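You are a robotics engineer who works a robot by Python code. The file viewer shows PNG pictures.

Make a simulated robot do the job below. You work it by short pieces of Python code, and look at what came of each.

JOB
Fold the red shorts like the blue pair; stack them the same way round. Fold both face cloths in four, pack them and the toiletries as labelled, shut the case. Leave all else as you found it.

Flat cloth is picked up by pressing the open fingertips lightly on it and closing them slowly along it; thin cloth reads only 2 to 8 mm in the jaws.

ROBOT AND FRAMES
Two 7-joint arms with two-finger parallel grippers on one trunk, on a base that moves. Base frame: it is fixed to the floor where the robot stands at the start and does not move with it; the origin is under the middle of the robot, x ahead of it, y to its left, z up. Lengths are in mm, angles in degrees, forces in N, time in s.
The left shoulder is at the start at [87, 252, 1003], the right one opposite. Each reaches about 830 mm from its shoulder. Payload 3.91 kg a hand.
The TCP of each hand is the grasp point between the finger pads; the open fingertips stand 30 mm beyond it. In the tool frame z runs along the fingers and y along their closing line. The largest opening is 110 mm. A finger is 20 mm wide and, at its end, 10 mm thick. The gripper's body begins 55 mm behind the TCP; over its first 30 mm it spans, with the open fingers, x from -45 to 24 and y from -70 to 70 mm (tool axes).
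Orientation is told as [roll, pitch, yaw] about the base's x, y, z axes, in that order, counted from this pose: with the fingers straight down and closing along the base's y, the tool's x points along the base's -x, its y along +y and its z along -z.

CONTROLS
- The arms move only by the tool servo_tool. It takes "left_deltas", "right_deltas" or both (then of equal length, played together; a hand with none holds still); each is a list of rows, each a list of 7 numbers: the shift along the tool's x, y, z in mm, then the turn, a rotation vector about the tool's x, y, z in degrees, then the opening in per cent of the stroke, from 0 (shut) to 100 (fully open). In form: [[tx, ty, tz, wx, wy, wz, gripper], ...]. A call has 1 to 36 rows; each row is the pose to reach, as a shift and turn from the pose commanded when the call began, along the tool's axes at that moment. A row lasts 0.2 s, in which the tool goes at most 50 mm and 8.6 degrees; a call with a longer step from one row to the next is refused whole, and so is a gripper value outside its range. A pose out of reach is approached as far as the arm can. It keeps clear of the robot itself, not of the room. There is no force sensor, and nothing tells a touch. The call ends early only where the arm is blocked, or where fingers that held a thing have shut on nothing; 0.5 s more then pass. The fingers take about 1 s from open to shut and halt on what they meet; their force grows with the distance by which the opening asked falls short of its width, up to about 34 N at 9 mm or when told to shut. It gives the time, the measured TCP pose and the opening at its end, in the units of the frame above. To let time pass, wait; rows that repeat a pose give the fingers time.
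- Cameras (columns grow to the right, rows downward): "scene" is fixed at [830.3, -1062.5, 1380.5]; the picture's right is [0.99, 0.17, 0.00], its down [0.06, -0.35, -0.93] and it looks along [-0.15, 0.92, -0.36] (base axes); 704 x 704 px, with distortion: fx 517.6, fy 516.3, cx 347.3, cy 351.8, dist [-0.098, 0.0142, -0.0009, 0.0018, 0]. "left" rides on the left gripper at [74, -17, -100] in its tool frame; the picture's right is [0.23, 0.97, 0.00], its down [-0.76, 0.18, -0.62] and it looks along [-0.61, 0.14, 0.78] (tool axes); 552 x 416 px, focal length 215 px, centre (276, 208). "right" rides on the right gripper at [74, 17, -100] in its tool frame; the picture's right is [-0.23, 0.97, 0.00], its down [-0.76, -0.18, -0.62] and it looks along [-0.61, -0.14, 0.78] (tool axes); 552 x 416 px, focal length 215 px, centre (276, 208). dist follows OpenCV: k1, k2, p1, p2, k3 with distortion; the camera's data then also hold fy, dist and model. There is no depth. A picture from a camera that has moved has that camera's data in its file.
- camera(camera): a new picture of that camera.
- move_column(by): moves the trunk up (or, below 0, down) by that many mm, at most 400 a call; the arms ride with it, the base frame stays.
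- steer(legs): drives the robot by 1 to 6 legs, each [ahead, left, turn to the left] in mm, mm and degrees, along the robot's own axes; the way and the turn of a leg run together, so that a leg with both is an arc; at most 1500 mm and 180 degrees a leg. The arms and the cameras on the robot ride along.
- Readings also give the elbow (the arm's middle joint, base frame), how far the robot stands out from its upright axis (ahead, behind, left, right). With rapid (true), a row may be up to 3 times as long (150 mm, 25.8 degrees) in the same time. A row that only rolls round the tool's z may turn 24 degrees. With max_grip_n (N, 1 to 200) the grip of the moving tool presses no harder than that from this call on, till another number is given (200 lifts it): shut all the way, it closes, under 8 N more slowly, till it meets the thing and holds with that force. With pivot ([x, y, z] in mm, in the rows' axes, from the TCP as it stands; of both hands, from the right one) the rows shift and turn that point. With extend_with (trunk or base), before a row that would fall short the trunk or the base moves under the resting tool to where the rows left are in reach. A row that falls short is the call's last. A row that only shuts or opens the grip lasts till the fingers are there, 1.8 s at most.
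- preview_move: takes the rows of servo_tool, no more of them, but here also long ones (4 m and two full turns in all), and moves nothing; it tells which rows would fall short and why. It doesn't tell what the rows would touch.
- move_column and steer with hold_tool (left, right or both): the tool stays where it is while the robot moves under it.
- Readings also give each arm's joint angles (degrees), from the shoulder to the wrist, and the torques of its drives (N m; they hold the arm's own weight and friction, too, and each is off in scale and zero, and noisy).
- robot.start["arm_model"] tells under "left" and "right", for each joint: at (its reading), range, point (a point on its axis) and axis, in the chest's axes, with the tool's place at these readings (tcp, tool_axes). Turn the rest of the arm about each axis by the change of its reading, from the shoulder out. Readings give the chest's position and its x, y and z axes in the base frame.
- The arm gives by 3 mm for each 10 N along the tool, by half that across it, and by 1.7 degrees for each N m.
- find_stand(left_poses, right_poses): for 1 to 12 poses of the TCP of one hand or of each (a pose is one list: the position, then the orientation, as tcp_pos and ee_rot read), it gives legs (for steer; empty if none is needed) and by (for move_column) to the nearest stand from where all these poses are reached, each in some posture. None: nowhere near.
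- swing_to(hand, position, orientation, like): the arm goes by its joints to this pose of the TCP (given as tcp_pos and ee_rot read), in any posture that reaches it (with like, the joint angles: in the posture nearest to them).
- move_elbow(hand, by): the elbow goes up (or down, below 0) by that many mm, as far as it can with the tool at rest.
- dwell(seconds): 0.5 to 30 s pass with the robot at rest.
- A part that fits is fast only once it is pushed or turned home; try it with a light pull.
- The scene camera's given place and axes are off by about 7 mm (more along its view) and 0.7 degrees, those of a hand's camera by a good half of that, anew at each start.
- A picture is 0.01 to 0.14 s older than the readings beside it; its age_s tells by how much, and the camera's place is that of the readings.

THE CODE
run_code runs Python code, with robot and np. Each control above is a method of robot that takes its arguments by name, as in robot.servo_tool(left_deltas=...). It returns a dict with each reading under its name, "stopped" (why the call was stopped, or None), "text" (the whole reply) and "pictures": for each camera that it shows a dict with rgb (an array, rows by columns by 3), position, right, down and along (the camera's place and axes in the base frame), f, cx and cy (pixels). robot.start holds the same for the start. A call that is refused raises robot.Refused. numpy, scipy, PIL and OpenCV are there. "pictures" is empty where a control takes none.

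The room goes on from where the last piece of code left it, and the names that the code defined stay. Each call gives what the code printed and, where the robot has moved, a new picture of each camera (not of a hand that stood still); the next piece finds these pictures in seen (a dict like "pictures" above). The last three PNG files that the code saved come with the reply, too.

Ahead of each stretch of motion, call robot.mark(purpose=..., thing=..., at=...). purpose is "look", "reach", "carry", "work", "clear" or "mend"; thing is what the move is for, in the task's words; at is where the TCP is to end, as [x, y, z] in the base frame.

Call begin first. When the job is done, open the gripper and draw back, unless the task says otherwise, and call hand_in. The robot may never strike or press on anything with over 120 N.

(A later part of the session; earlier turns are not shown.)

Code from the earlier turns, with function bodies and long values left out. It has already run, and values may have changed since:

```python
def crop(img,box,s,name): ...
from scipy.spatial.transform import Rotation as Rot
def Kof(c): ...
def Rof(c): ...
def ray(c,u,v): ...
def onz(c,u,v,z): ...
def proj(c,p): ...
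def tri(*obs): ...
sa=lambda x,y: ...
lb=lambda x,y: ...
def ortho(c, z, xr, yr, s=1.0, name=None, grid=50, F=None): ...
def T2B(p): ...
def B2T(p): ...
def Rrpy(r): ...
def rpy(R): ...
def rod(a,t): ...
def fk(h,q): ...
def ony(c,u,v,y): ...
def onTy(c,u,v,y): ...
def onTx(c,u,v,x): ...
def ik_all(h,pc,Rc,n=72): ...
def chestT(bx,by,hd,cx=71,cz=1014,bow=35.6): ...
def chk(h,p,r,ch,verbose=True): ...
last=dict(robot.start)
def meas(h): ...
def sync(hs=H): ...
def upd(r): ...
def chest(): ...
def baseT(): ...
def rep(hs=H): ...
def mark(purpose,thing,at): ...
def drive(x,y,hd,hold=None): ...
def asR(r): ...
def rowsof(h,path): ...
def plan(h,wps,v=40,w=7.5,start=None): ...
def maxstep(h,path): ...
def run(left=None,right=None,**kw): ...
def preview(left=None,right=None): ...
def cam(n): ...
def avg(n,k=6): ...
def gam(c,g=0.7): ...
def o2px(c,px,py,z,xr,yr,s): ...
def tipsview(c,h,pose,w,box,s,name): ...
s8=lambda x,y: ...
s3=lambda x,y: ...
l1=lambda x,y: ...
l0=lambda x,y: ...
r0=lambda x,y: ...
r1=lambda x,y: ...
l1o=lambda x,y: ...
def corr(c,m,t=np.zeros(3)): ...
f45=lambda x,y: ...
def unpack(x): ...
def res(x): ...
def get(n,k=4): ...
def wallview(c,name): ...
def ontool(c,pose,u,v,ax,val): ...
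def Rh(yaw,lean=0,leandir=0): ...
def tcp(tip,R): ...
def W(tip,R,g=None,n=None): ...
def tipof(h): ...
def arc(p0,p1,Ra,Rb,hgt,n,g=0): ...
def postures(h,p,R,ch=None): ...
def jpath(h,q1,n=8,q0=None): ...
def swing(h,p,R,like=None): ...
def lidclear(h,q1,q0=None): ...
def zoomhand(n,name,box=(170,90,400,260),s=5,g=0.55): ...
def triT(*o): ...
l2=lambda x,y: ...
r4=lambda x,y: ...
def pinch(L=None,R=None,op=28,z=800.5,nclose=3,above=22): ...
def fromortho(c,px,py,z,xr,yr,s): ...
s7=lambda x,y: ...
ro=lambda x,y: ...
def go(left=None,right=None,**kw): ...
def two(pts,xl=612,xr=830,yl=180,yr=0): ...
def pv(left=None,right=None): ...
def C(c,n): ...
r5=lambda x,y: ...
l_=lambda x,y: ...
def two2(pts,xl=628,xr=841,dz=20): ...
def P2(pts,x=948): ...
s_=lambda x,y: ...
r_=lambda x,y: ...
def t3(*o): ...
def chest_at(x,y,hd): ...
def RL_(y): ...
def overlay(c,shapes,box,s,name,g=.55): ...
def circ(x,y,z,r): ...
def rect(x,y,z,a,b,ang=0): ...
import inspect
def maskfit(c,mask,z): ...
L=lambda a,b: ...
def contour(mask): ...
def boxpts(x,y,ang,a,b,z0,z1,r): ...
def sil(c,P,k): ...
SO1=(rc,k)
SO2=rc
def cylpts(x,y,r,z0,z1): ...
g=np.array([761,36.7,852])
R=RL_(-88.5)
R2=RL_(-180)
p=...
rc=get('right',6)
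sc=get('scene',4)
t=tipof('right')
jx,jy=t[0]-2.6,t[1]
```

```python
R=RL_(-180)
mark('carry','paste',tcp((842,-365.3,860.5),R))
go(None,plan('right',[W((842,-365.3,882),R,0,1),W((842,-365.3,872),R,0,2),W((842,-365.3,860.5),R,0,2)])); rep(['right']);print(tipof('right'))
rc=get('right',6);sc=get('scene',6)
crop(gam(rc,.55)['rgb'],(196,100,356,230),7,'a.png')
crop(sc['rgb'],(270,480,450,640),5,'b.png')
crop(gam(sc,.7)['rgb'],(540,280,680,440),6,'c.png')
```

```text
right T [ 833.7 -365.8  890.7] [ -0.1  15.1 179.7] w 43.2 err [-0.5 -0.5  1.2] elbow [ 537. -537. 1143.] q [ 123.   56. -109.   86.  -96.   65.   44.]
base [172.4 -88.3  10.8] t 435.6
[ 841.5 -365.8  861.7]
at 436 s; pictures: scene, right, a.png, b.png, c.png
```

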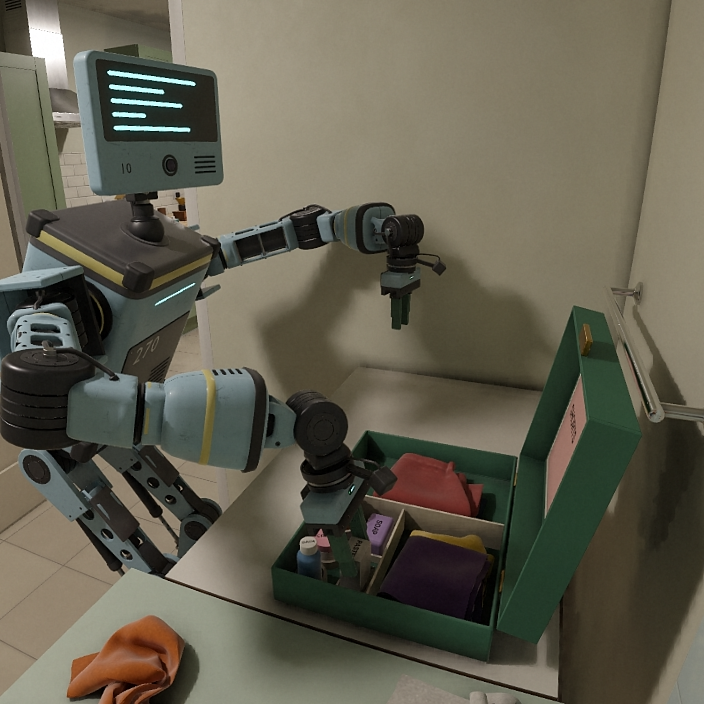

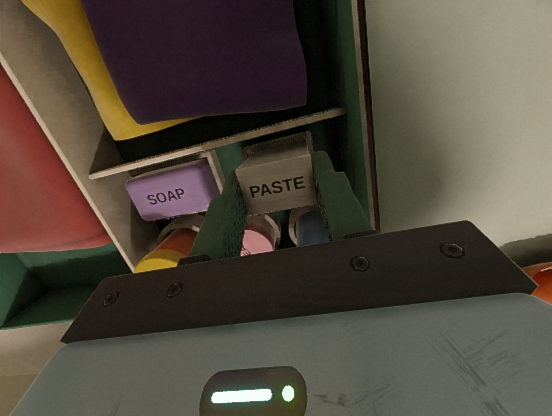

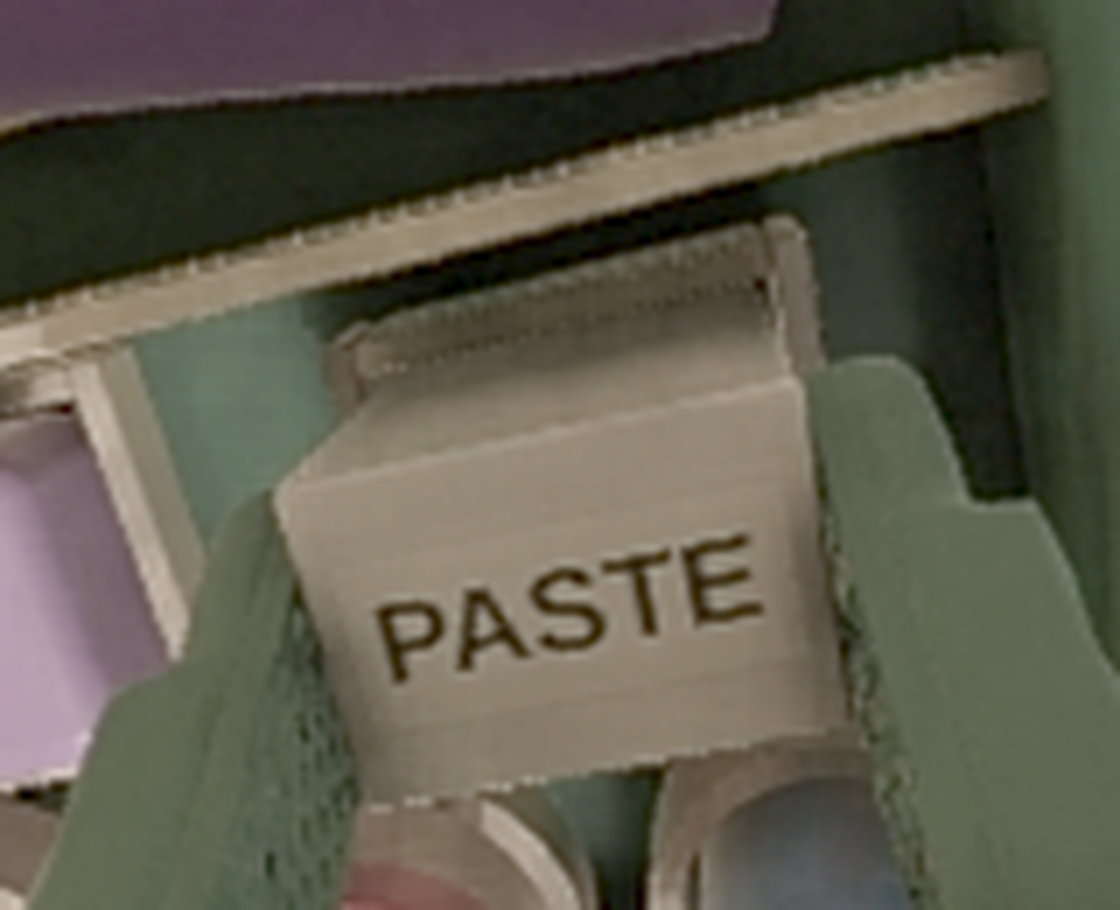

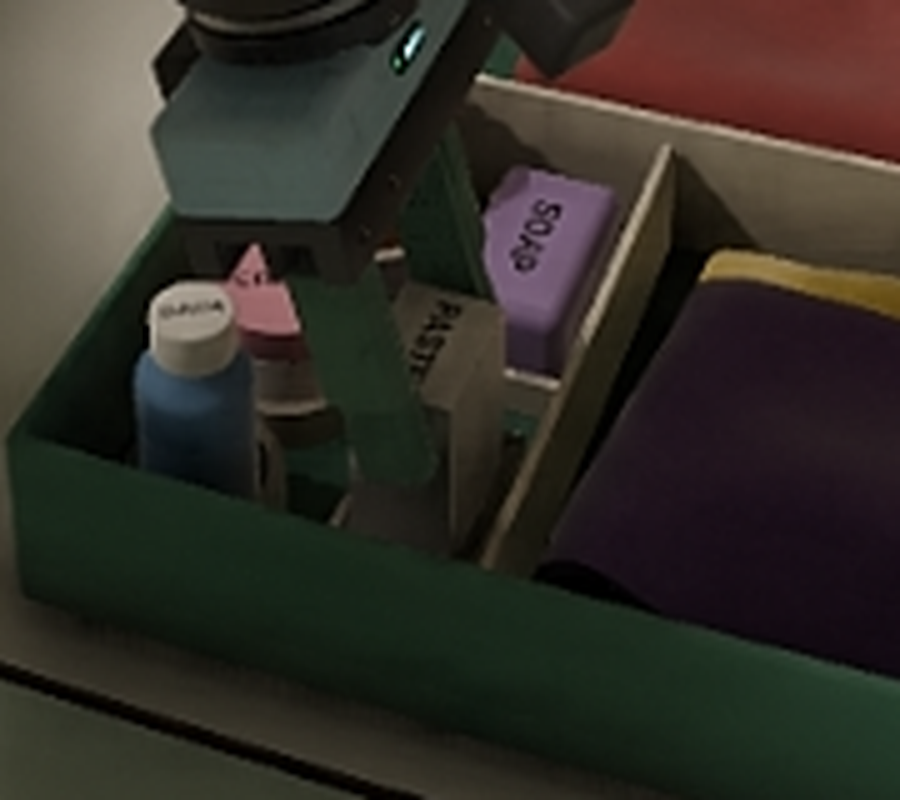

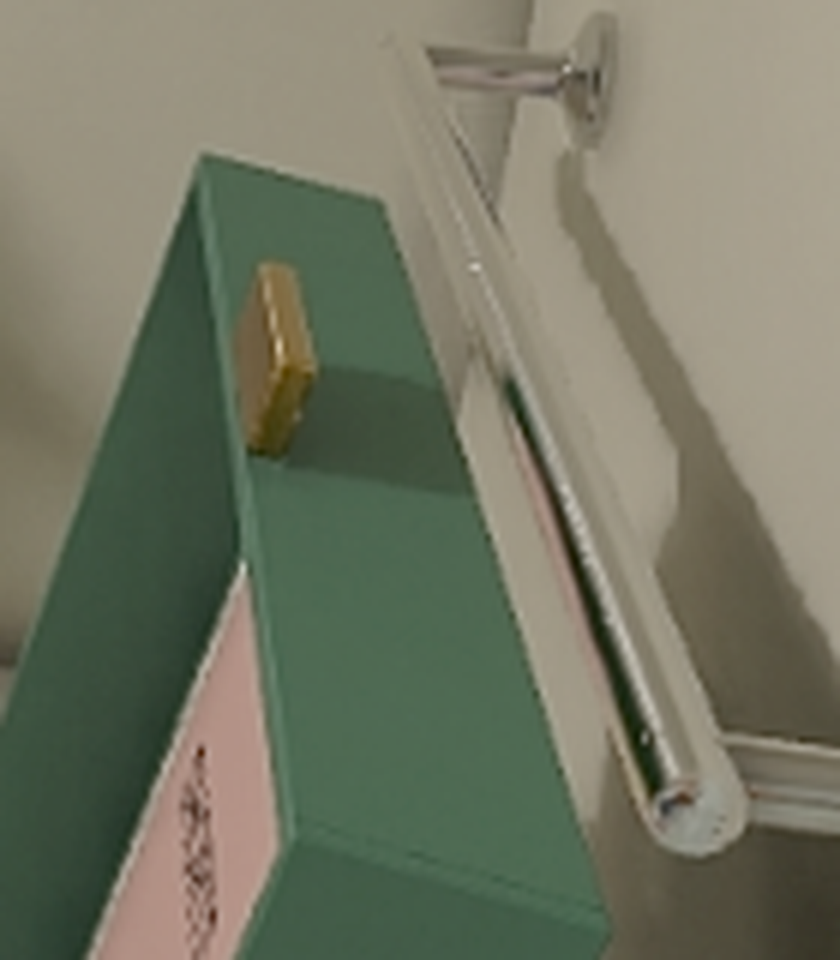

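```python
px=lambda u,v:(540+u/6-.5,280+v/6-.5)
for n,(u,v),y in [('near rim',(297,828),-421),('near outer',(610,925),-421),('far rim',(205,153),-9),('far outer',(383,203),-9)]:
    print(n,onTy(sc,*px(u,v),y))
for y in (-235,-245,-255):
  print(y,[np.round(onTy(sc,*px(u,v),y)[[0,2]],1) for u,v in[(250,455),(283,457),(317,365),(288,362)]])
for y in (-175,-185,-195):
  print(y,[np.round(onTy(sc,*px(u,v),y)[[0,2]],1) for u,v in[(262,263),(292,265)]])
crop(gam(sc,.6)['rgb'],(470,420,590,670),4,'a.png')
print(chest())
print({k:v for k,v in last.items() if k not in('pictures','text')})
```

```text
near rim [1088.2 -421.  1154.8]
near outer [1135.8 -421.  1145.8]
far rim [1089.8   -9.  1153.2]
far outer [1137.3   -9.  1143.9]
-235 [array([1090.9, 1148.6]), array([1097.4, 1148.9]), array([1101. , 1169.9]), array([1095.3, 1169.8])]
-245 [array([1089.9, 1152.1]), array([1096.3, 1152.5]), array([1099.8, 1173.1]), array([1094.2, 1173.1])]
-255 [array([1088.9, 1155.7]), array([1095.2, 1156.1]), array([1098.6, 1176.4]), array([1093.1, 1176.4])]
-175 [array([1092.9, 1172.7]), array([1099.3, 1172.9])]
-185 [array([1092. , 1175.7]), array([1098.2, 1175.9])]
-195 [array([1091. , 1178.6]), array([1097.2, 1178.9])]
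(array([ 217.6,  -78. , 1139.8]), array([[ 0.9, -0.2,  0.5],
       [ 0.2,  1. ,  0.1],
       [-0.5, -0. ,  0.9]]))
{'stopped': None, 'clock': 435.6, 'left_tcp_pos': [766.4, 69.9, 1040.1], 'left_ee_rot': [0.1, 0.1, 158.9], 'left_width': 31.2, 'left_joint angles': [133.2, 26.7, -100.1, 69.4, -75.8, 92.2, 21.1], 'left_joint torques': [17.85, 1.41, 9.64, -1.87, -0.18, -0.09, -0.02], 'left_elbow': [519.9, 255.1, 1210.1], 'right_tcp_pos': [748.6, -518.2, 890.7], 'right_ee_rot': [-0.1, 15.1, 168.7], 'right_width': 43.2, 'right_joint angles': [123.3, 55.5, -108.6, 86.4, -96.3, 65.3, 44.2], 'right_joint torques': [15.39, -0.14, 7.55, -0.55, -0.28, -0.26, 0.03], 'right_elbow': [424.8, -629.8, 1143.2], 'trunk travel left (down, up)': [-393.0, 121.0], 'robot x, y, heading': [152.4, -119.6, -0.2], 'stands out': [710.0, 290.0, 450.0, 580.0], 'chest position': [198.7, -118.1, 1139.8], 'chest axes': [[0.8884, -0.0063, -0.459], [0.0071, 1.0, -0.0001], [0.4589, -0.0031, 0.8885]], 'arm_model': {'left': {'at': [165.39, 11.16, -90.1, 66.31, -55.49, 111.48, -118.1], 'range': [[-66.0, 170.0], [-23.0, 147.0], [-147.0, 147.0], [2.0, 144.0], [-164.0, 164.0], [-115.0, 115.0], [-172.0, 172.0]], 'point': [[20.0, 182.0, 0.0], [20.0, 252.0, 0.0], [44.7, 271.3, 94.8], [103.9, 287.0, 321.6], [124.4, 223.4, 399.7], [154.8, 52.0, 515.1], [186.7, 52.0, 470.3]], 'axis': [[0.0, -1.0, 0.0], [-0.9677, 0.0, 0.2522], [-0.2475, -0.1935, -0.9494], [0.9676, 0.0017, -0.2526], [-0.1457, 0.8207, -0.5525], [0.7182, 0.4719, 0.5115], [-0.5798, -0.0006, 0.8147]], 'slides': [False, False, False, False, False, False, False], 'tcp': [265.0, 52.1, 360.3], 'tool_axes': [[-0.8147, -0.0009, -0.5798], [-0.0011, 1.0, -0.0001], [0.5798, 0.0006, -0.8147]]}, 'right': {'at': [44.77, 145.13, 18.22, 82.37, -32.21, 115.64, -168.69], 'range':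 [[-66.0, 170.0], [-23.0, 147.0], [-147.0, 147.0], [2.0, 144.0], [-164.0, 164.0], [-115.0, 115.0], [-172.0, 172.0]], 'point': [[20.0, -182.0, 0.0], [20.0, -252.0, 0.0], [-37.7, -309.1, 58.2], [-155.8, -434.6, 217.7], [-129.3, -435.1, 317.0], [-31.7, -397.8, 498.0], [0.2, -397.5, 453.2]], 'axis': [[0.0, -1.0, 0.0], [-0.71, 0.0, -0.7042], [-0.5777, -0.5718, 0.5825], [-0.6045, 0.7793, 0.1654], [0.4669, 0.1783, 0.8661], [-0.1673, 0.9796, -0.1114], [0.5808, 0.0066, -0.814]], 'slides': [False, False, False, False, False, False, False], 'tcp': [78.6, -396.6, 343.3], 'tool_axes': [[-0.814, -0.005, -0.5808], [-0.0079, 1.0, 0.0025], [0.5808, 0.0066, -0.814]]}}, "left joints allow a turn about the tool's z of": [190.0, -150.0], "right joints allow a turn about the tool's z of": [130.0, -210.0], 'left hand out of reach, approached as far as the arm can': "row 10 (row 10: the arm would meet the robot's body; short by 31.0 mm and 1.0 degrees)", 'stopped in row 7 (left hand)': 'the arm was blocked; the commanded pose is now the measured one', 'stopped in row 9 (right hand)': 'the held thing left the tool; the commanded pose is now the measured one'}
at 436 s; pictures: a.png
```

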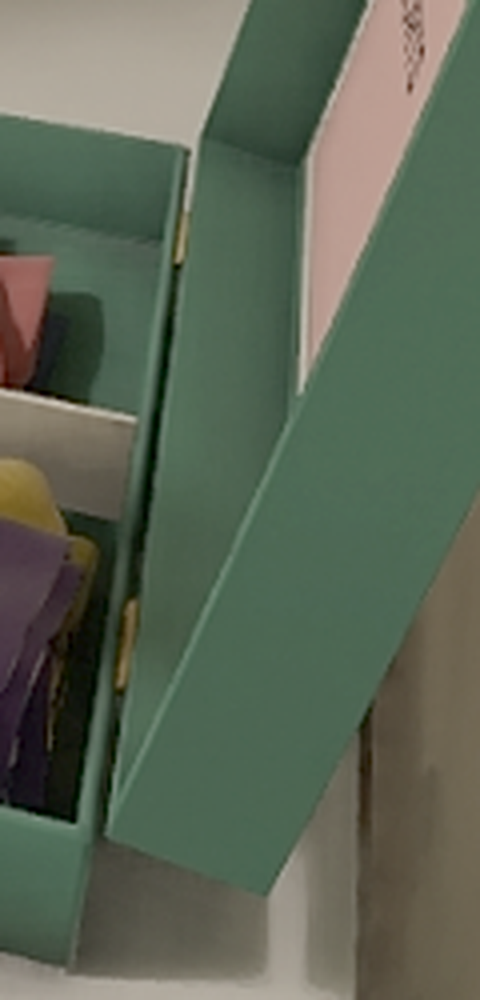

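```python
crop(gam(sc,.6)['rgb'],(475,590,545,670),12,'a.png')
crop(gam(sc,.6)['rgb'],(260,545,310,615),12,'b.png')
crop(gam(sc,.6)['rgb'],(495,440,545,500),12,'c.png')
print(chest_at(172.4,-88.3,10.8)[0],chest()[0])
```

```text
[ 217.   -81.3 1138.4] [ 217.6  -78.  1139.8]
at 436 s; pictures: a.png, b.png, c.png
```

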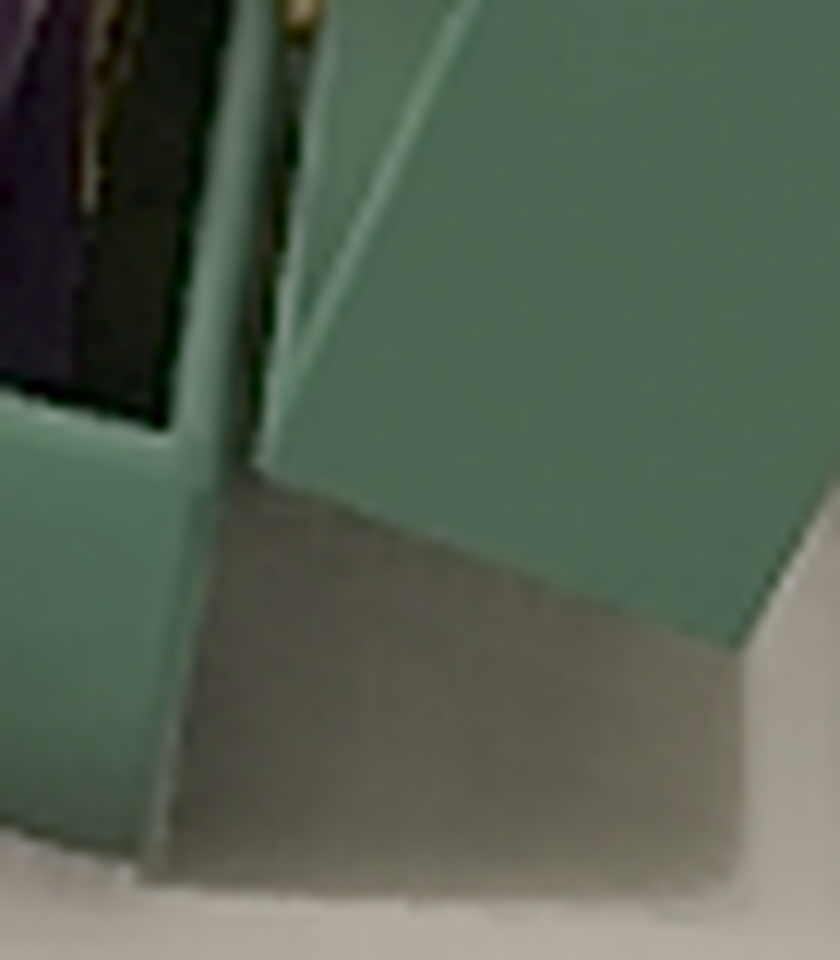

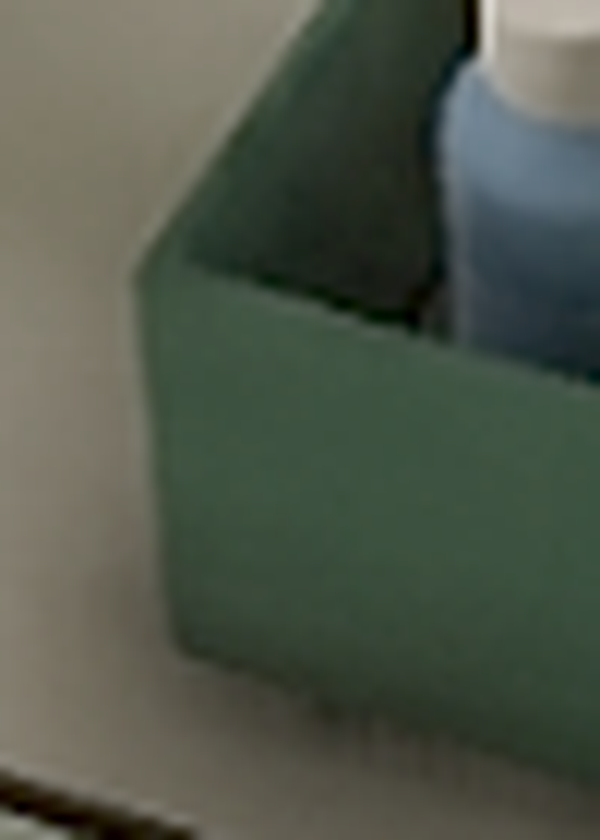

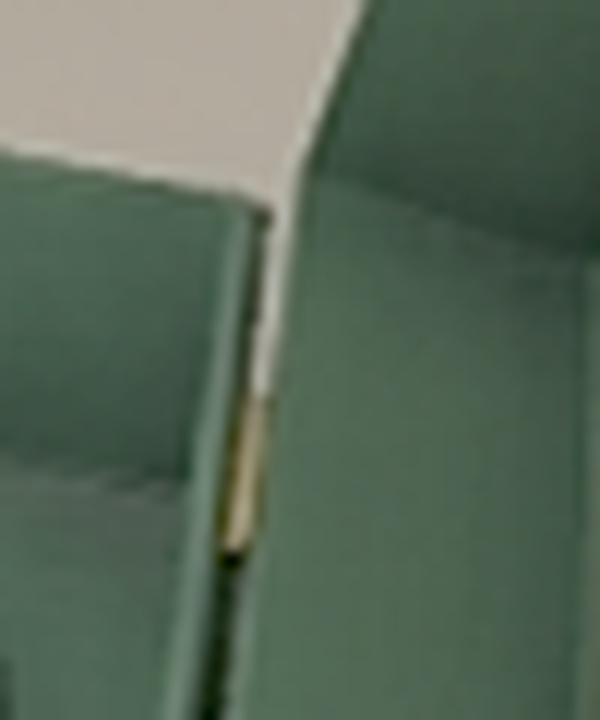

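```python
pa=lambda u,v:(475+u/12-.5,590+v/12-.5);pb=lambda u,v:(260+u/12-.5,545+v/12-.5)
for n,uv in [('lid low rim',pa(255,468)),('lid low outer',pa(742,655)),('case back top',pa(225,475)),('case back bot',pa(160,878)),('case front top',pb(133,285)),('case front bot',pb(178,655))]:
    print(n,onTy(sc,*uv,-421))
HG=np.array([1033.,0,857.])
def lidf(th):
    a=np.radians(th);return np.array([-np.cos(a),0,np.sin(a)]),np.array([np.sin(a),0,np.cos(a)])  # r, n
def lidR(th,al,be,side):
    r,n=lidf(th);a=np.radians(al);b=np.radians(be)
    z=-r*np.cos(a)+n*np.sin(a);u=n*np.cos(a)+r*np.sin(a)
    z=z*np.cos(b)+np.array([0,1,0])*np.sin(b);y=u*side
    return np.c_[np.cross(y,z),y,z]
def lidP(th,r0,n0,y): r,n=lidf(th);return HG+r*r0+n*n0+[0,y,0]
print(rpy(lidR(90,0,0,1)),rpy(lidR(90,0,0,-1)))
for bx,by,hd in [(329,-118,10),(290,-110,10)]:
  ch=chest_at(bx,by,hd)
  for side in (1,-1):
    print('stand',bx,'side',side)
    for th,al,be in [(100,30,20),(100,40,20),(100,50,10),(80,25,20),(60,10,20),(30,-5,20),(15,-10,20),(0,-12,20),(0,-12,40),(0,-25,30)]:
        R=lidR(th,al,be,side);o=chk('right',tcp(lidP(th,306,6,-215),R),R,ch)
        print(th,al,be,None if o is None else (o['n'],o['best'].astype(int).tolist(),int(o['mg']),o['E'].astype(int).tolist()))
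```

```text
lid low rim [1034.8 -421.   856.2]
lid low outer [1083.6 -421.   847.1]
case back top [1032.  -421.   854.2]
case back bot [1032.5 -421.   792.9]
case front top [ 731.6 -421.   853.8]
case front bot [ 732.8 -421.   795.3]
[  0.   0. -90.] [ 0.  0. 90.]
stand 329 side 1
100 30 20 (55, [138, 19, -91, 32, -74, 84, -68], 30, [747, -381, 1244])
100 40 20 (49, [134, 29, -82, 55, -88, 76, -58], 36, [744, -440, 1222])
100 50 10 (33, [129, 30, -74, 68, 70, -79, 133], 36, [748, -448, 1199])
80 25 20 (36, [130, 44, -73, 94, -98, 80, -36], 35, [716, -524, 1195])
60 10 20 (28, [-22, 126, 71, 123, -96, 61, -14], 21, [644, -579, 1264])
30 -5 20 None
15 -10 20 None
0 -12 20 None
0 -12 40 (31, [-63, 137, 17, 142, 121, 88, 44], 2, [718, -530, 1100])
0 -25 30 None
stand 329 side -1
100 30 20 (55, [138, 19, -91, 32, -74, 84, 112], 30, [747, -382, 1244])
100 40 20 (49, [134, 29, -82, 55, -88, 76, 122], 36, [744, -440, 1222])
100 50 10 (33, [129, 30, -74, 68, 70, -79, -47], 36, [748, -448, 1199])
80 25 20 (36, [130, 44, -73, 94, 82, -80, -36], 35, [716, -524, 1195])
60 10 20 (28, [-22, 126, 71, 123, 84, -61, -14], 21, [644, -579, 1264])
30 -5 20 None
15 -10 20 None
0 -12 20 None
0 -12 40 (31, [-63, 137, 17, 142, 121, 88, -136], 2, [718, -530, 1100])
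0 -25 30 None
stand 290 side 1
100 30 20 None
100 40 20 (54, [139, 19, -100, 32, -69, 71, -73], 30, [707, -378, 1245])
100 50 10 (45, [129, 25, -72, 54, 69, -76, 124], 39, [716, -408, 1200])
80 25 20 (40, [129, 41, -72, 84, -98, 79, -43], 36, [687, -499, 1191])
60 10 20 (30, [140, 55, -89, 115, -100, 69, -22], 29, [635, -567, 1212])
30 -5 20 None
15 -10 20 None
0 -12 20 (27, [102, 46, -138, 142, 138, 97, 28], 2, [662, -531, 1043])
0 -12 40 (34, [-58, 133, 18, 138, 122, 79, 48], 6, [668, -542, 1121])
0 -25 30 None
stand 290 side -1
100 30 20 None
100 40 20 (54, [139, 19, -100, 32, -69, 71, 107], 30, [707, -378, 1245])
100 50 10 (45, [129, 25, -72, 54, 69, -76, -56], 39, [716, -408, 1200])
80 25 20 (40, [129, 41, -72, 84, 82, -79, -43], 36, [687, -499, 1191])
60 10 20 (30, [140, 55, -89, 115, 80, -69, -22], 29, [635, -567, 1212])
30 -5 20 None
15 -10 20 None
0 -12 20 (27, [102, 46, -138, 142, 138, 97, -152], 2, [662, -531, 1043])
0 -12 40 (33, [-58, 133, 18, 138, 122, 79, -132], 6, [668, -542, 1121])
0 -25 30 None
at 436 s; pictures: none, as the robot has not moved
```

```python
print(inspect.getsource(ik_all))
import time
t0=time.time();R=lidR(60,10,20,1);chk('right',tcp(lidP(60,306,6,-215),R),R,chest_at(290,-110,10));print(time.time()-t0)
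print({k:robot.start[k] for k in robot.start if 'chest' in k or 'trunk' in k})
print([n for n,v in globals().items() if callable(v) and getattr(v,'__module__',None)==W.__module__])
```

```text
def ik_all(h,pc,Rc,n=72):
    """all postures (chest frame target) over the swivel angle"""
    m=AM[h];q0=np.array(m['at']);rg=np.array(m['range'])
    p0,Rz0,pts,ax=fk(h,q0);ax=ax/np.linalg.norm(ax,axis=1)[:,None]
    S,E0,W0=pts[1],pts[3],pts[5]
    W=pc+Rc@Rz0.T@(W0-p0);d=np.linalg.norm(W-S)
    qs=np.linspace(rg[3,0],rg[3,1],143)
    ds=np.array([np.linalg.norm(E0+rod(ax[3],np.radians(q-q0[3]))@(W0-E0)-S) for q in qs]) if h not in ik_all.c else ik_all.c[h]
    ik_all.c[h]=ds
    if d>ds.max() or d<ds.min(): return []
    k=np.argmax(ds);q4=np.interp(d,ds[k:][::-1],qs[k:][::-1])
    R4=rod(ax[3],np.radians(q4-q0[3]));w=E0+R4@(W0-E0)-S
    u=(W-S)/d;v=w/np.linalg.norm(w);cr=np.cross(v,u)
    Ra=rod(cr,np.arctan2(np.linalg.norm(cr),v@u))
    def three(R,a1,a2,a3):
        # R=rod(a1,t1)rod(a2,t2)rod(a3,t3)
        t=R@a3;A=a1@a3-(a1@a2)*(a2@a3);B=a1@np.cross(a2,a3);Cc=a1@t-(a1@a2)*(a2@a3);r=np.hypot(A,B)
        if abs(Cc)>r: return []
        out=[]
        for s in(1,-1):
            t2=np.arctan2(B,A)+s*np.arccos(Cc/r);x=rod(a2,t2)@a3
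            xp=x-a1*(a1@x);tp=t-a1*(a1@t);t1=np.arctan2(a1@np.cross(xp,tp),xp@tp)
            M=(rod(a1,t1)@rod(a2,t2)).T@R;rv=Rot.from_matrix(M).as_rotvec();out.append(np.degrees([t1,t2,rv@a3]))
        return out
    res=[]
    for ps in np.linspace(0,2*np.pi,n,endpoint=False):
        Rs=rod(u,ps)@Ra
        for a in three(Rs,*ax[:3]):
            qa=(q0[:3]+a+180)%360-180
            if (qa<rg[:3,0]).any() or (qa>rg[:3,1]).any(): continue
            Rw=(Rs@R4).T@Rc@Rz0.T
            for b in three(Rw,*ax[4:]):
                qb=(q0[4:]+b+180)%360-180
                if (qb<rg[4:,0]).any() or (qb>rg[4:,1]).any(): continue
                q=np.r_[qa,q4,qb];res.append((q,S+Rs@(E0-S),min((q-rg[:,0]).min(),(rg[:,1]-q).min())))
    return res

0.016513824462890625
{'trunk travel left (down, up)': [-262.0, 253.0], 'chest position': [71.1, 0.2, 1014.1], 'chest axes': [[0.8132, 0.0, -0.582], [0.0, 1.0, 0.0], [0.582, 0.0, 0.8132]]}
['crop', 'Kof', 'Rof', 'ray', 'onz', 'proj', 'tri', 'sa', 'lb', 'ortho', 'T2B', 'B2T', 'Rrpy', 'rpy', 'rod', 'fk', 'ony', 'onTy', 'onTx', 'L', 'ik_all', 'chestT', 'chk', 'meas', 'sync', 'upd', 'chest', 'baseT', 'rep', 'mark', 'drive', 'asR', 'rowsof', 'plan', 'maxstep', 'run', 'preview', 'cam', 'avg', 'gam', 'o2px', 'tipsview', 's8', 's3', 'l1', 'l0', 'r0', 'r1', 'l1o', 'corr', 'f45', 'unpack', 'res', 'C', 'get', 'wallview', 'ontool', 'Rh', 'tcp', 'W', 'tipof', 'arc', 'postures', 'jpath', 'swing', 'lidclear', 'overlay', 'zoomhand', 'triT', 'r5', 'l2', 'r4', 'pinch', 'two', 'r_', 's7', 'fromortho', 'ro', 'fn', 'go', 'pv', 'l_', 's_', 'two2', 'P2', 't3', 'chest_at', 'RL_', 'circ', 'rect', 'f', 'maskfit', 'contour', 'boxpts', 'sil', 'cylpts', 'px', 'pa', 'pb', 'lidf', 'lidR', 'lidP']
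at 436 s; pictures: none, as the robot has not moved
```

```python
def chest_z(x,y,hd,z):
    xr=np.polyval(np.polyfit([1014,1140,1240],[71.1,46.3,20],2),z);pt=np.polyval(np.polyfit([1014,1140,1240],[35.6,27.3,19.5],2),z)
    Rz=Rot.from_euler('z',hd,degrees=True).as_matrix()
    return np.array([x,y,z])+Rz@[xr,0,0],Rz@Rot.from_euler('y',pt,degrees=True).as_matrix()
def follow(ch,poses,q0=None):
    c,CR=ch;layers=[]
    for p,R in poses:
        s=ik_all('right',CR.T@(p-c),CR.T@R,48)
        s=[x for x in s if x[0][0]>60 and x[0][2]<0 and x[0][4]<30 and x[0][5]>0]
        if not s: return None,len(layers)
        layers.append(s)
    best=np.array([x[2] for x in layers[0]]);bp=[]
    for a,b in zip(layers[:-1],layers[1:]):
        D=np.abs(np.array([x[0] for x in b])[:,None]-np.array([x[0] for x in a])[None]).max(2)
        V=np.where(D<30,np.minimum(best[None],np.array([x[2] for x in b])[:,None])-D*1e-3,-99);bp.append(V.argmax(1));best=V.max(1)
    k=best.argmax();out=[layers[-1][k]]
    for j in range(len(bp)-1,-1,-1): k=bp[j][k];out.append(layers[j][k])
    return best.max(),out[::-1]
TH=np.arange(100,-1,-10)
for z in (1140,1230):
 for bx in (250,280,310):
  for a0,a1,b0,b1 in [(45,-12,15,15),(45,-12,20,45),(45,-12,30,60),(45,-40,20,20),(45,-40,20,45)]:
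    poses=[]
    for th in TH:
        s=(100-th)/100;R=lidR(th,a0+(a1-a0)*s,b0+(b1-b0)*s,1);poses.append((tcp(lidP(th,308,6,-215),R),R))
    m,o=follow(chest_z(bx,-110,10,z),poses)
    print(z,bx,(a0,a1,b0,b1),('fail at',TH[o]) if m is None else (round(m),o[0][0].round().astype(int).tolist(),o[6][0].round().astype(int).tolist(),o[-1][0].round().astype(int).tolist()))
```

```text
1140 250 (45, -12, 15, 15) ('fail at', np.int64(100))
1140 250 (45, -12, 20, 45) ('fail at', np.int64(100))
1140 250 (45, -12, 30, 60) ('fail at', np.int64(100))
1140 250 (45, -40, 20, 20) ('fail at', np.int64(100))
1140 250 (45, -40, 20, 45) ('fail at', np.int64(100))
1140 280 (45, -12, 15, 15) ('fail at', np.int64(40))
1140 280 (45, -12, 20, 45) ('fail at', np.int64(30))
1140 280 (45, -12, 30, 60) ('fail at', np.int64(20))
1140 280 (45, -40, 20, 20) ('fail at', np.int64(30))
1140 280 (45, -40, 20, 45) ('fail at', np.int64(20))
1140 310 (45, -12, 15, 15) ('fail at', np.int64(40))
1140 310 (45, -12, 20, 45) ('fail at', np.int64(40))
1140 310 (45, -12, 30, 60) ('fail at', np.int64(30))
1140 310 (45, -40, 20, 20) ('fail at', np.int64(30))
1140 310 (45, -40, 20, 45) ('fail at', np.int64(30))
1230 250 (45, -12, 15, 15) ('fail at', np.int64(100))
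1230 250 (45, -12, 20, 45) ('fail at', np.int64(100))
1230 250 (45, -12, 30, 60) ('fail at', np.int64(100))
1230 250 (45, -40, 20, 20) ('fail at', np.int64(100))
1230 250 (45, -40, 20, 45) ('fail at', np.int64(100))
1230 280 (45, -12, 15, 15) ('fail at', np.int64(40))
1230 280 (45, -12, 20, 45) ('fail at', np.int64(30))
1230 280 (45, -12, 30, 60) ('fail at', np.int64(30))
1230 280 (45, -40, 20, 20) ('fail at', np.int64(10))
1230 280 (45, -40, 20, 45) ('fail at', np.int64(10))
1230 310 (45, -12, 15, 15) ('fail at', np.int64(40))
1230 310 (45, -12, 20, 45) ('fail at', np.int64(30))
1230 310 (45, -12, 30, 60) ('fail at', np.int64(30))
1230 310 (45, -40, 20, 20) ('fail at', np.int64(30))
1230 310 (45, -40, 20, 45) ('fail at', np.int64(20))
at 436 s; pictures: none, as the robot has not moved
```

```python
def pivR(ph): return Rh(-180,ph,180)
for bx,by,hd in [(172.4,-88.3,10.8),(215,-95,10),(240,-100,10)]:
  for p0,p1 in [(80,30),(70,30),(60,35),(75,20)]:
    poses=[]
    for th in TH:
        s=(100-th)/100;R=pivR(p0+(p1-p0)*s);poses.append((lidP(th,315,5,-215)-24*R[:,2],R))
    m,o=follow(chest_z(bx,by,hd,1140),poses)
    print(bx,(p0,p1),('fail at',TH[o]) if m is None else (round(m),o[0][0].round().astype(int).tolist(),o[5][0].round().astype(int).tolist(),o[-1][0].round().astype(int).tolist()))
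crop(gam(SO1[0],.55)['rgb'],(385,40,505,160),8,'a.png')
crop(gam(SO2,.55)['rgb'],(410,60,530,180),8,'b.png')
crop(gam(sc,.6)['rgb'],(340,410,400,470),14,'c.png')
```

```text
172.4 (80, 30) (16, [136, 19, -123, 46, -138, 31, 84], [112, 46, -66, 113, -139, 92, 67], [85, 49, -68, 124, -139, 93, 77])
172.4 (70, 30) (17, [132, 17, -106, 35, -119, 37, 51], [121, 46, -76, 110, -129, 89, 70], [94, 50, -79, 124, -136, 88, 82])
172.4 (60, 35) ('fail at', np.int64(100))
172.4 (75, 20) (22, [132, 20, -107, 42, -132, 35, 64], [131, 47, -87, 108, -122, 84, 72], [105, 50, -88, 117, -120, 84, 80])
215 (80, 30) (9, [143, 23, -129, 63, -145, 38, 97], [123, 48, -79, 121, -134, 92, 78], [98, 49, -85, 131, -136, 91, 90])
215 (70, 30) (10, [134, 25, -104, 57, -132, 46, 65], [116, 45, -68, 118, -131, 97, 72], [88, 48, -74, 131, -139, 95, 85])
215 (60, 35) (9, [133, 20, -95, 45, -119, 53, 46], [117, 45, -68, 116, -128, 98, 71], [87, 49, -76, 133, -146, 95, 87])
215 (75, 20) (15, [141, 24, -121, 61, -135, 39, 82], [125, 46, -79, 116, -124, 93, 75], [99, 49, -82, 125, -123, 90, 85])
240 (80, 30) (5, [143, 27, -124, 72, -148, 44, 96], [125, 48, -81, 125, -132, 95, 82], [100, 49, -89, 135, -137, 93, 95])
240 (70, 30) (6, [137, 28, -107, 66, -134, 49, 71], [118, 45, -70, 122, -130, 100, 76], [90, 48, -78, 135, -139, 97, 90])
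240 (60, 35) (4, [135, 25, -98, 57, -121, 56, 53], [118, 45, -69, 121, -127, 100, 75], [89, 48, -80, 137, -147, 98, 92])
240 (75, 20) (10, [140, 28, -116, 70, -140, 46, 83], [127, 47, -80, 121, -123, 95, 79], [101, 49, -85, 129, -123, 91, 90])
at 436 s; pictures: a.png, b.png, c.png
```

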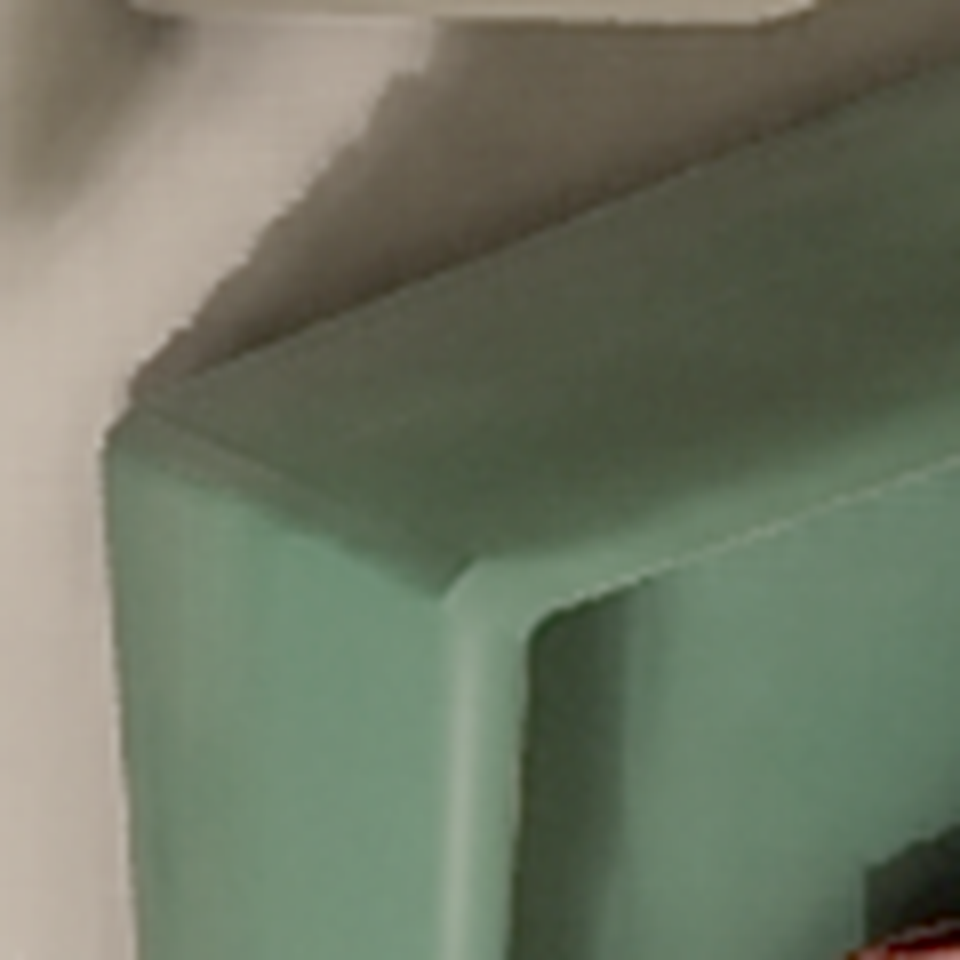

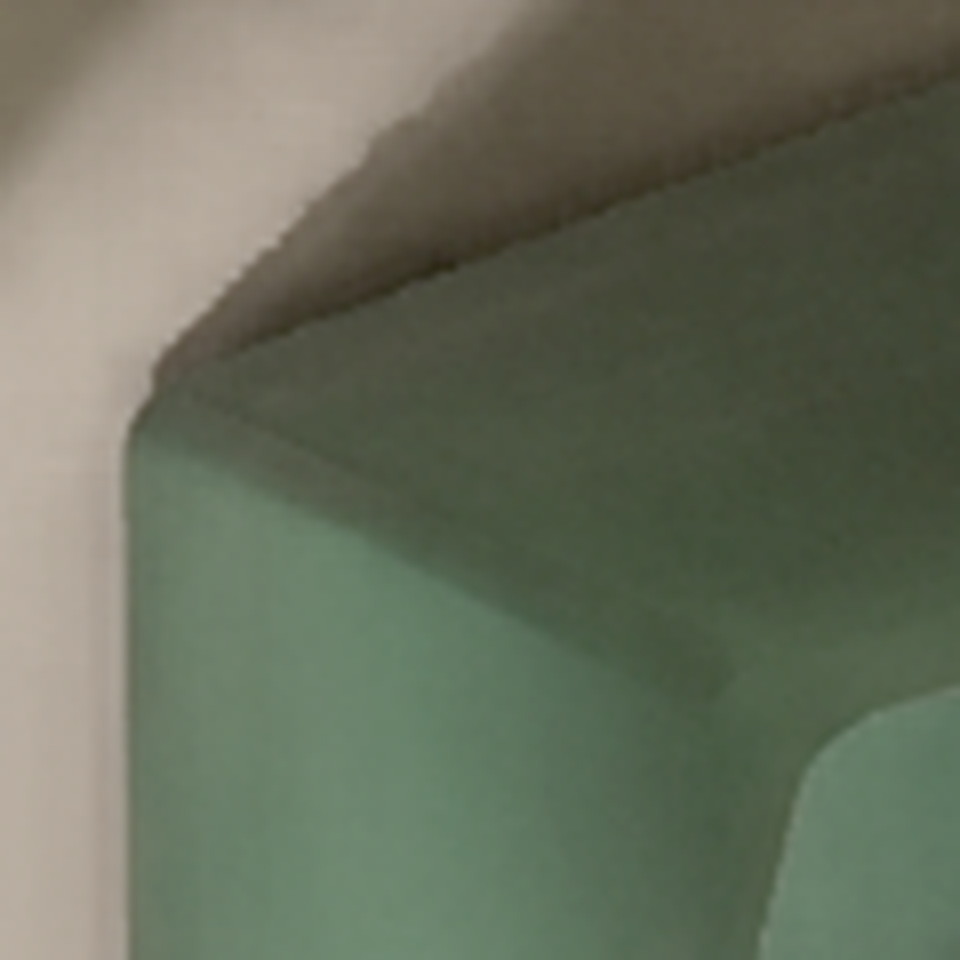

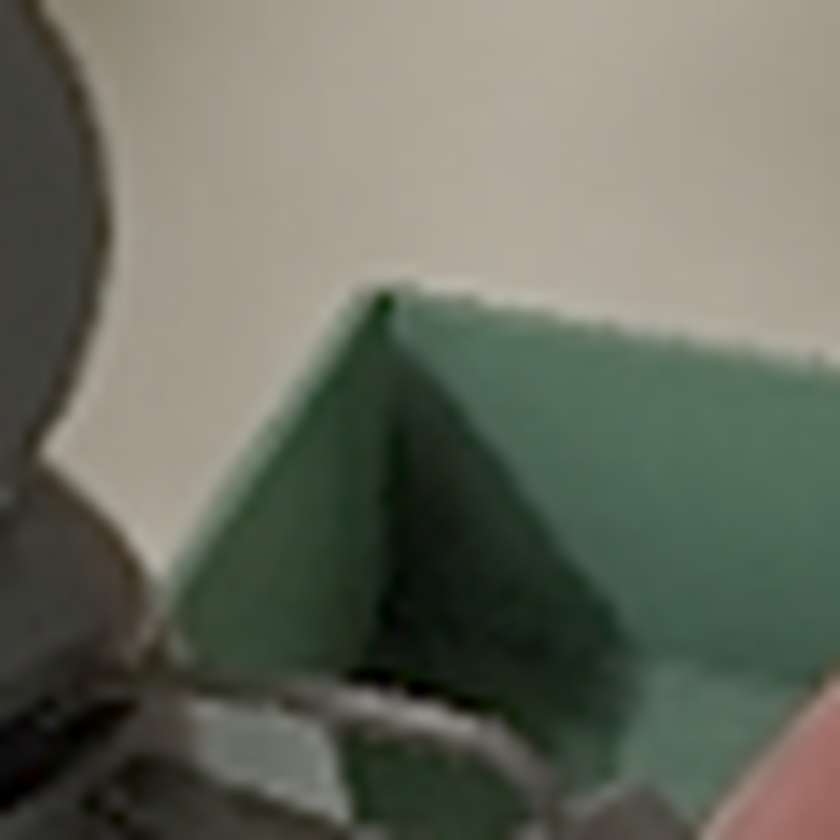

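```python
u1=(385+526/8-.5,40+628/8-.5);u2=(410+803/8-.5,60+752/8-.5);u3=(340+383/14-.5,410+295/14-.5)
print(t3((SO1[0],*u1),(SO2,*u2)));print(t3((SO1[0],*u1),(SO2,*u2),(sc,*u3)))
print(B2T(onz(SO1[0],385+103/8-.5,40+418/8-.5,801.5)),B2T(onz(SO2,410+125/8-.5,60+405/8-.5,801.5)))
for z in (857,860,863): print(z,B2T(onz(SO1[0],*u1,z)),B2T(onz(SO2,*u2,z)),B2T(onz(sc,*u3,z)))
R=RL_(-180);Rp=pivR(75)
piv0=np.array([1095.3,-215,1168.5]);tip0=piv0+6*Rp[:,2]
pre=tip0-55*Rp[:,2]+[0,0,8]
p=plan('right',[W((834,-365.3,900),R,56,2),W((850,-340,980),pivR(28),66,3),W((940,-250,1130),pivR(58),86,5),W(pre,Rp,90,4)])
print(pre,pv(None,p),maxstep('right',p))
print(pv(None,p+plan('right',[W(tip0,Rp,90,2)],start=p[-1])))
```

```text
(array([739.5, -17.6, 858.1]), [0.1, 0.1])
(array([739. , -18. , 857.7]), [0.7, 0.8, 1.5])
[734.2 -11.9 801.5] [733.8 -11.6 801.5]
857 [740.1 -18.2 857. ] [740.5 -18.5 857. ] [737.6 -18.4 857. ]
860 [738.3 -16.5 860. ] [737.8 -15.9 860. ] [739.2 -23.3 860. ]
863 [736.5 -14.8 863. ] [735.2 -13.3 863. ] [740.9 -28.3 863. ]
[1048.  -215.  1189.2] every row is in reach (np.float64(41.11545838941814), np.float64(6.000000000000014))
every row is in reach
at 436 s; pictures: scene
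```

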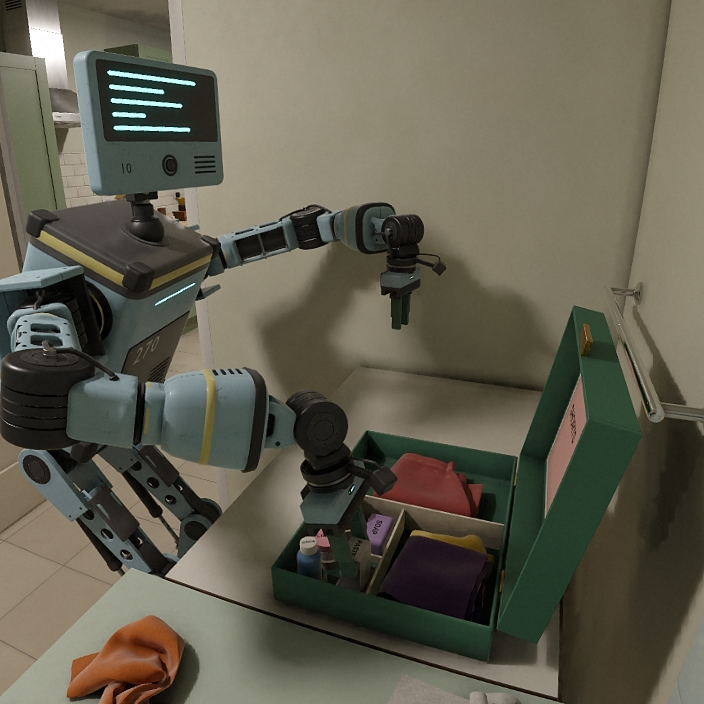

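```python
R=RL_(-180)
mark('clear','paste',tcp((834,-365.3,900),R))
go(None,plan('right',[W((841.8,-365.5,861.5),R,55,1)]),max_grip_n=20); print(last['right_width'])
mid=np.array([905,-280,1075])
mark('reach','case lid',tcp(pre,Rp))
p=plan('right',[W((834,-365.3,900),R,56,2),W((850,-340,980),pivR(28),66,3),W(mid,pivR(46),78,3)])
go(None,p);rep(['right'])
rc=get('right',6);sc=get('scene',6);PK=rc
crop(gam(rc,.6)['rgb'],(60,0,500,330),2.5,'a.png')
crop(gam(sc,.75)['rgb'],(250,400,560,680),3.5,'b.png')
```

```text
55.2
right T [ 882.5 -280.6 1095.6] [ -0.1  46.2 179.8] w 78.4 err [-0.9 -0.6 -0.2] elbow [ 544. -513. 1210.] q [ 139.   50. -104.   95. -116.   67.   62.]
base [172.4 -88.3  10.8] t 439.1
at 439 s; pictures: scene, right, a.png, b.png
```

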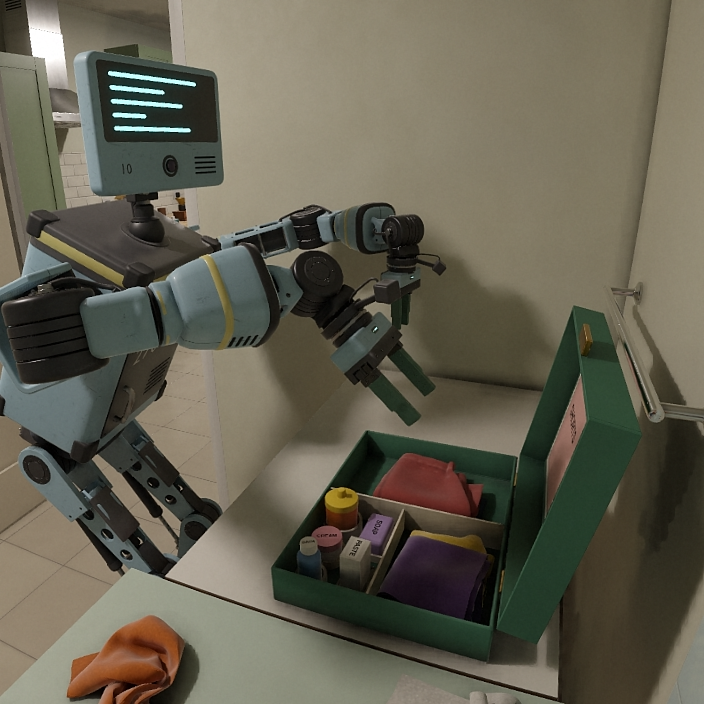

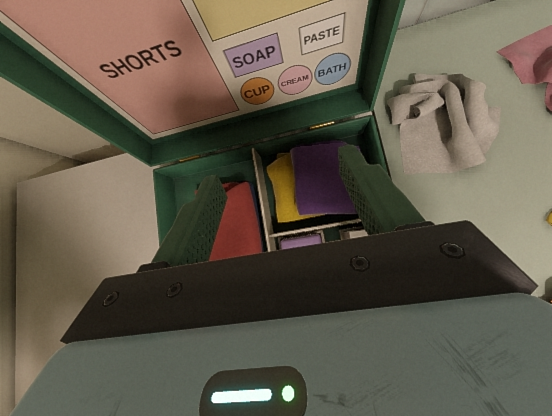

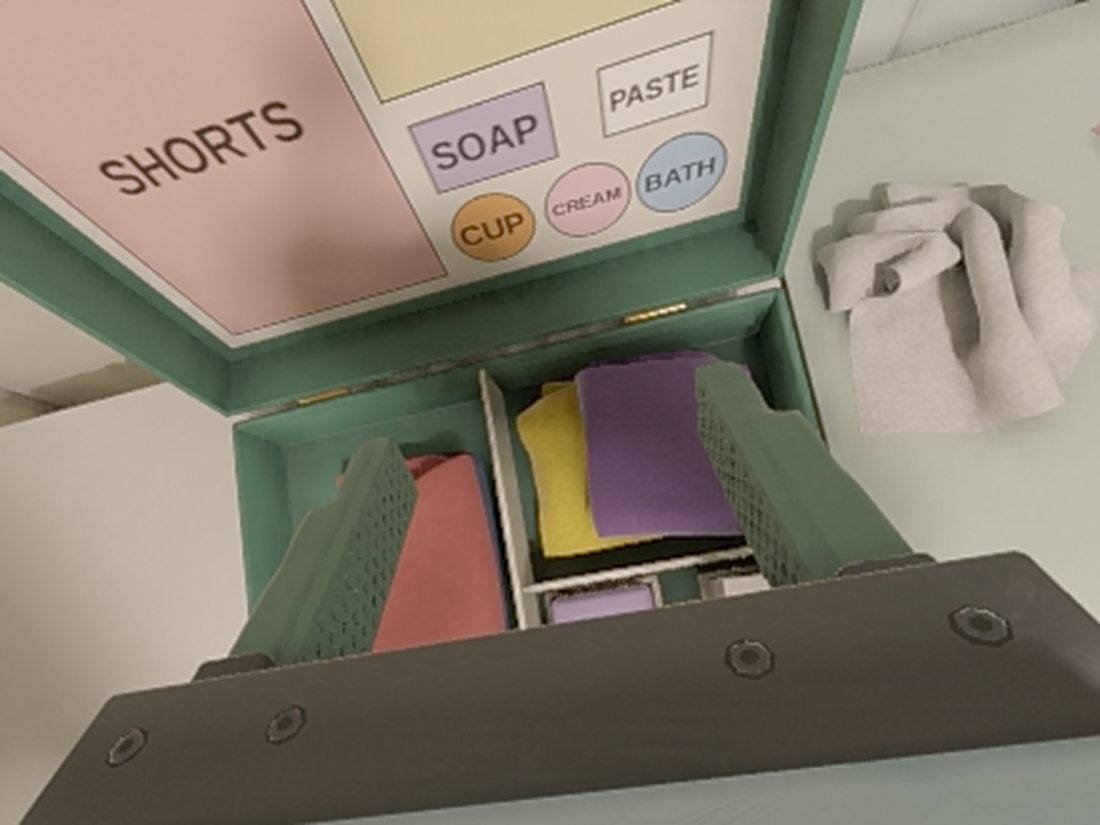

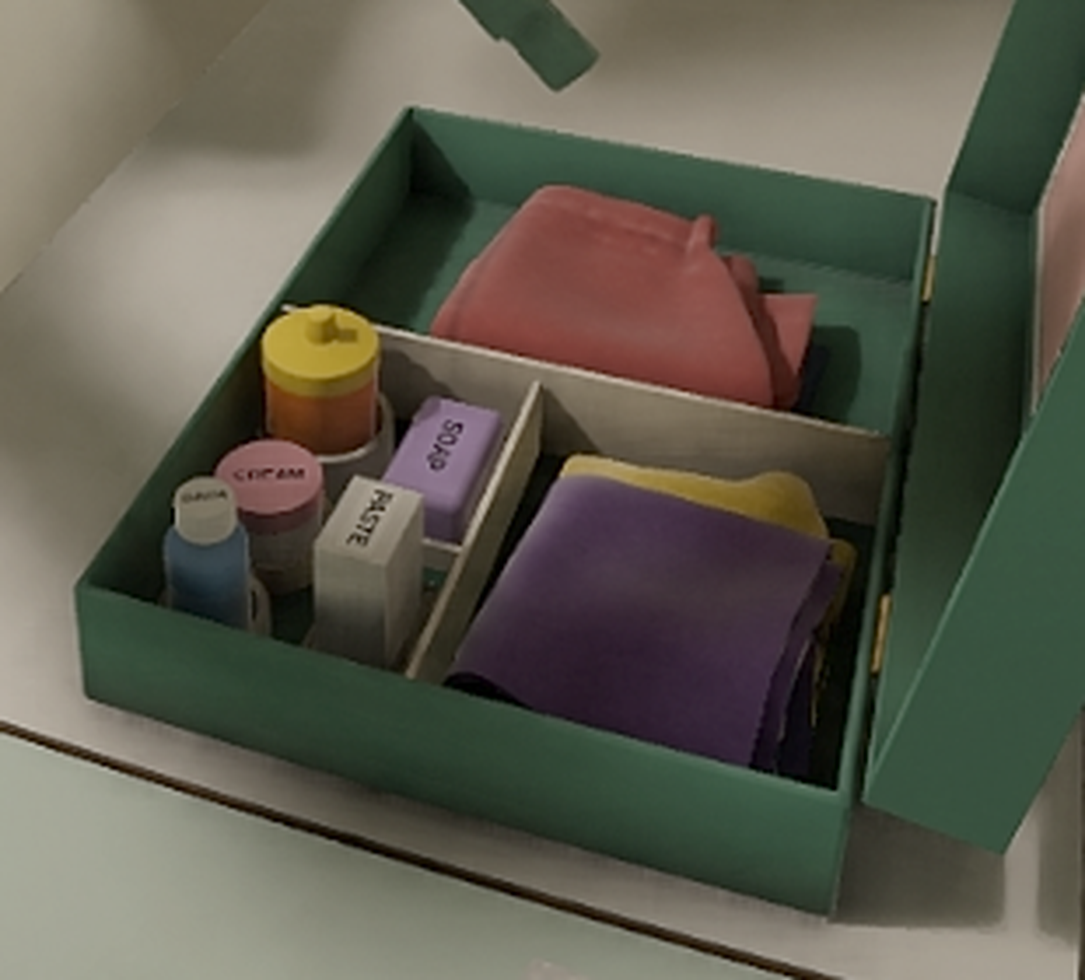

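```python
p=plan('right',[W((985,-232,1165),pivR(65),86,3),W(pre,Rp,90,3)])
go(None,p);rep(['right'])
rc=get('right',6);sc=get('scene',6);TB1=rc
def tabpts(th,dx=0,dy=0,dz=0):
    out=[]
    for n0 in (2,8):
        out.append([lidP(th,r,n0,y)+[dx,dy,dz] for r,y in[(301,-247),(322,-247),(322,-183),(301,-183)]])
    return out
HG=np.array([1035.,0,858.])
overlay(rc,[(q,'red') for q in tabpts(100.3)]+[([lidP(100.3,301,0,-420),lidP(100.3,301,0,-12),lidP(100.3,301,49,-12),lidP(100.3,301,49,-420)],'cyan')],(176,80,376,230),5.5,'a.png')
overlay(sc,[(q,'red') for q in tabpts(100.3)],(500,270,660,400),7,'b.png',g=.7)
```

```text
right T [1017.6 -215.  1197.1] [ -0.9  75.1 179.2] w 90.4 err [-1.4  0.   0.2] elbow [ 593. -406. 1217.] q [ 135.   30. -102.   64. -140.   47.   70.]
base [172.4 -88.3  10.8] t 440.9
at 441 s; pictures: scene, right, a.png, b.png
```

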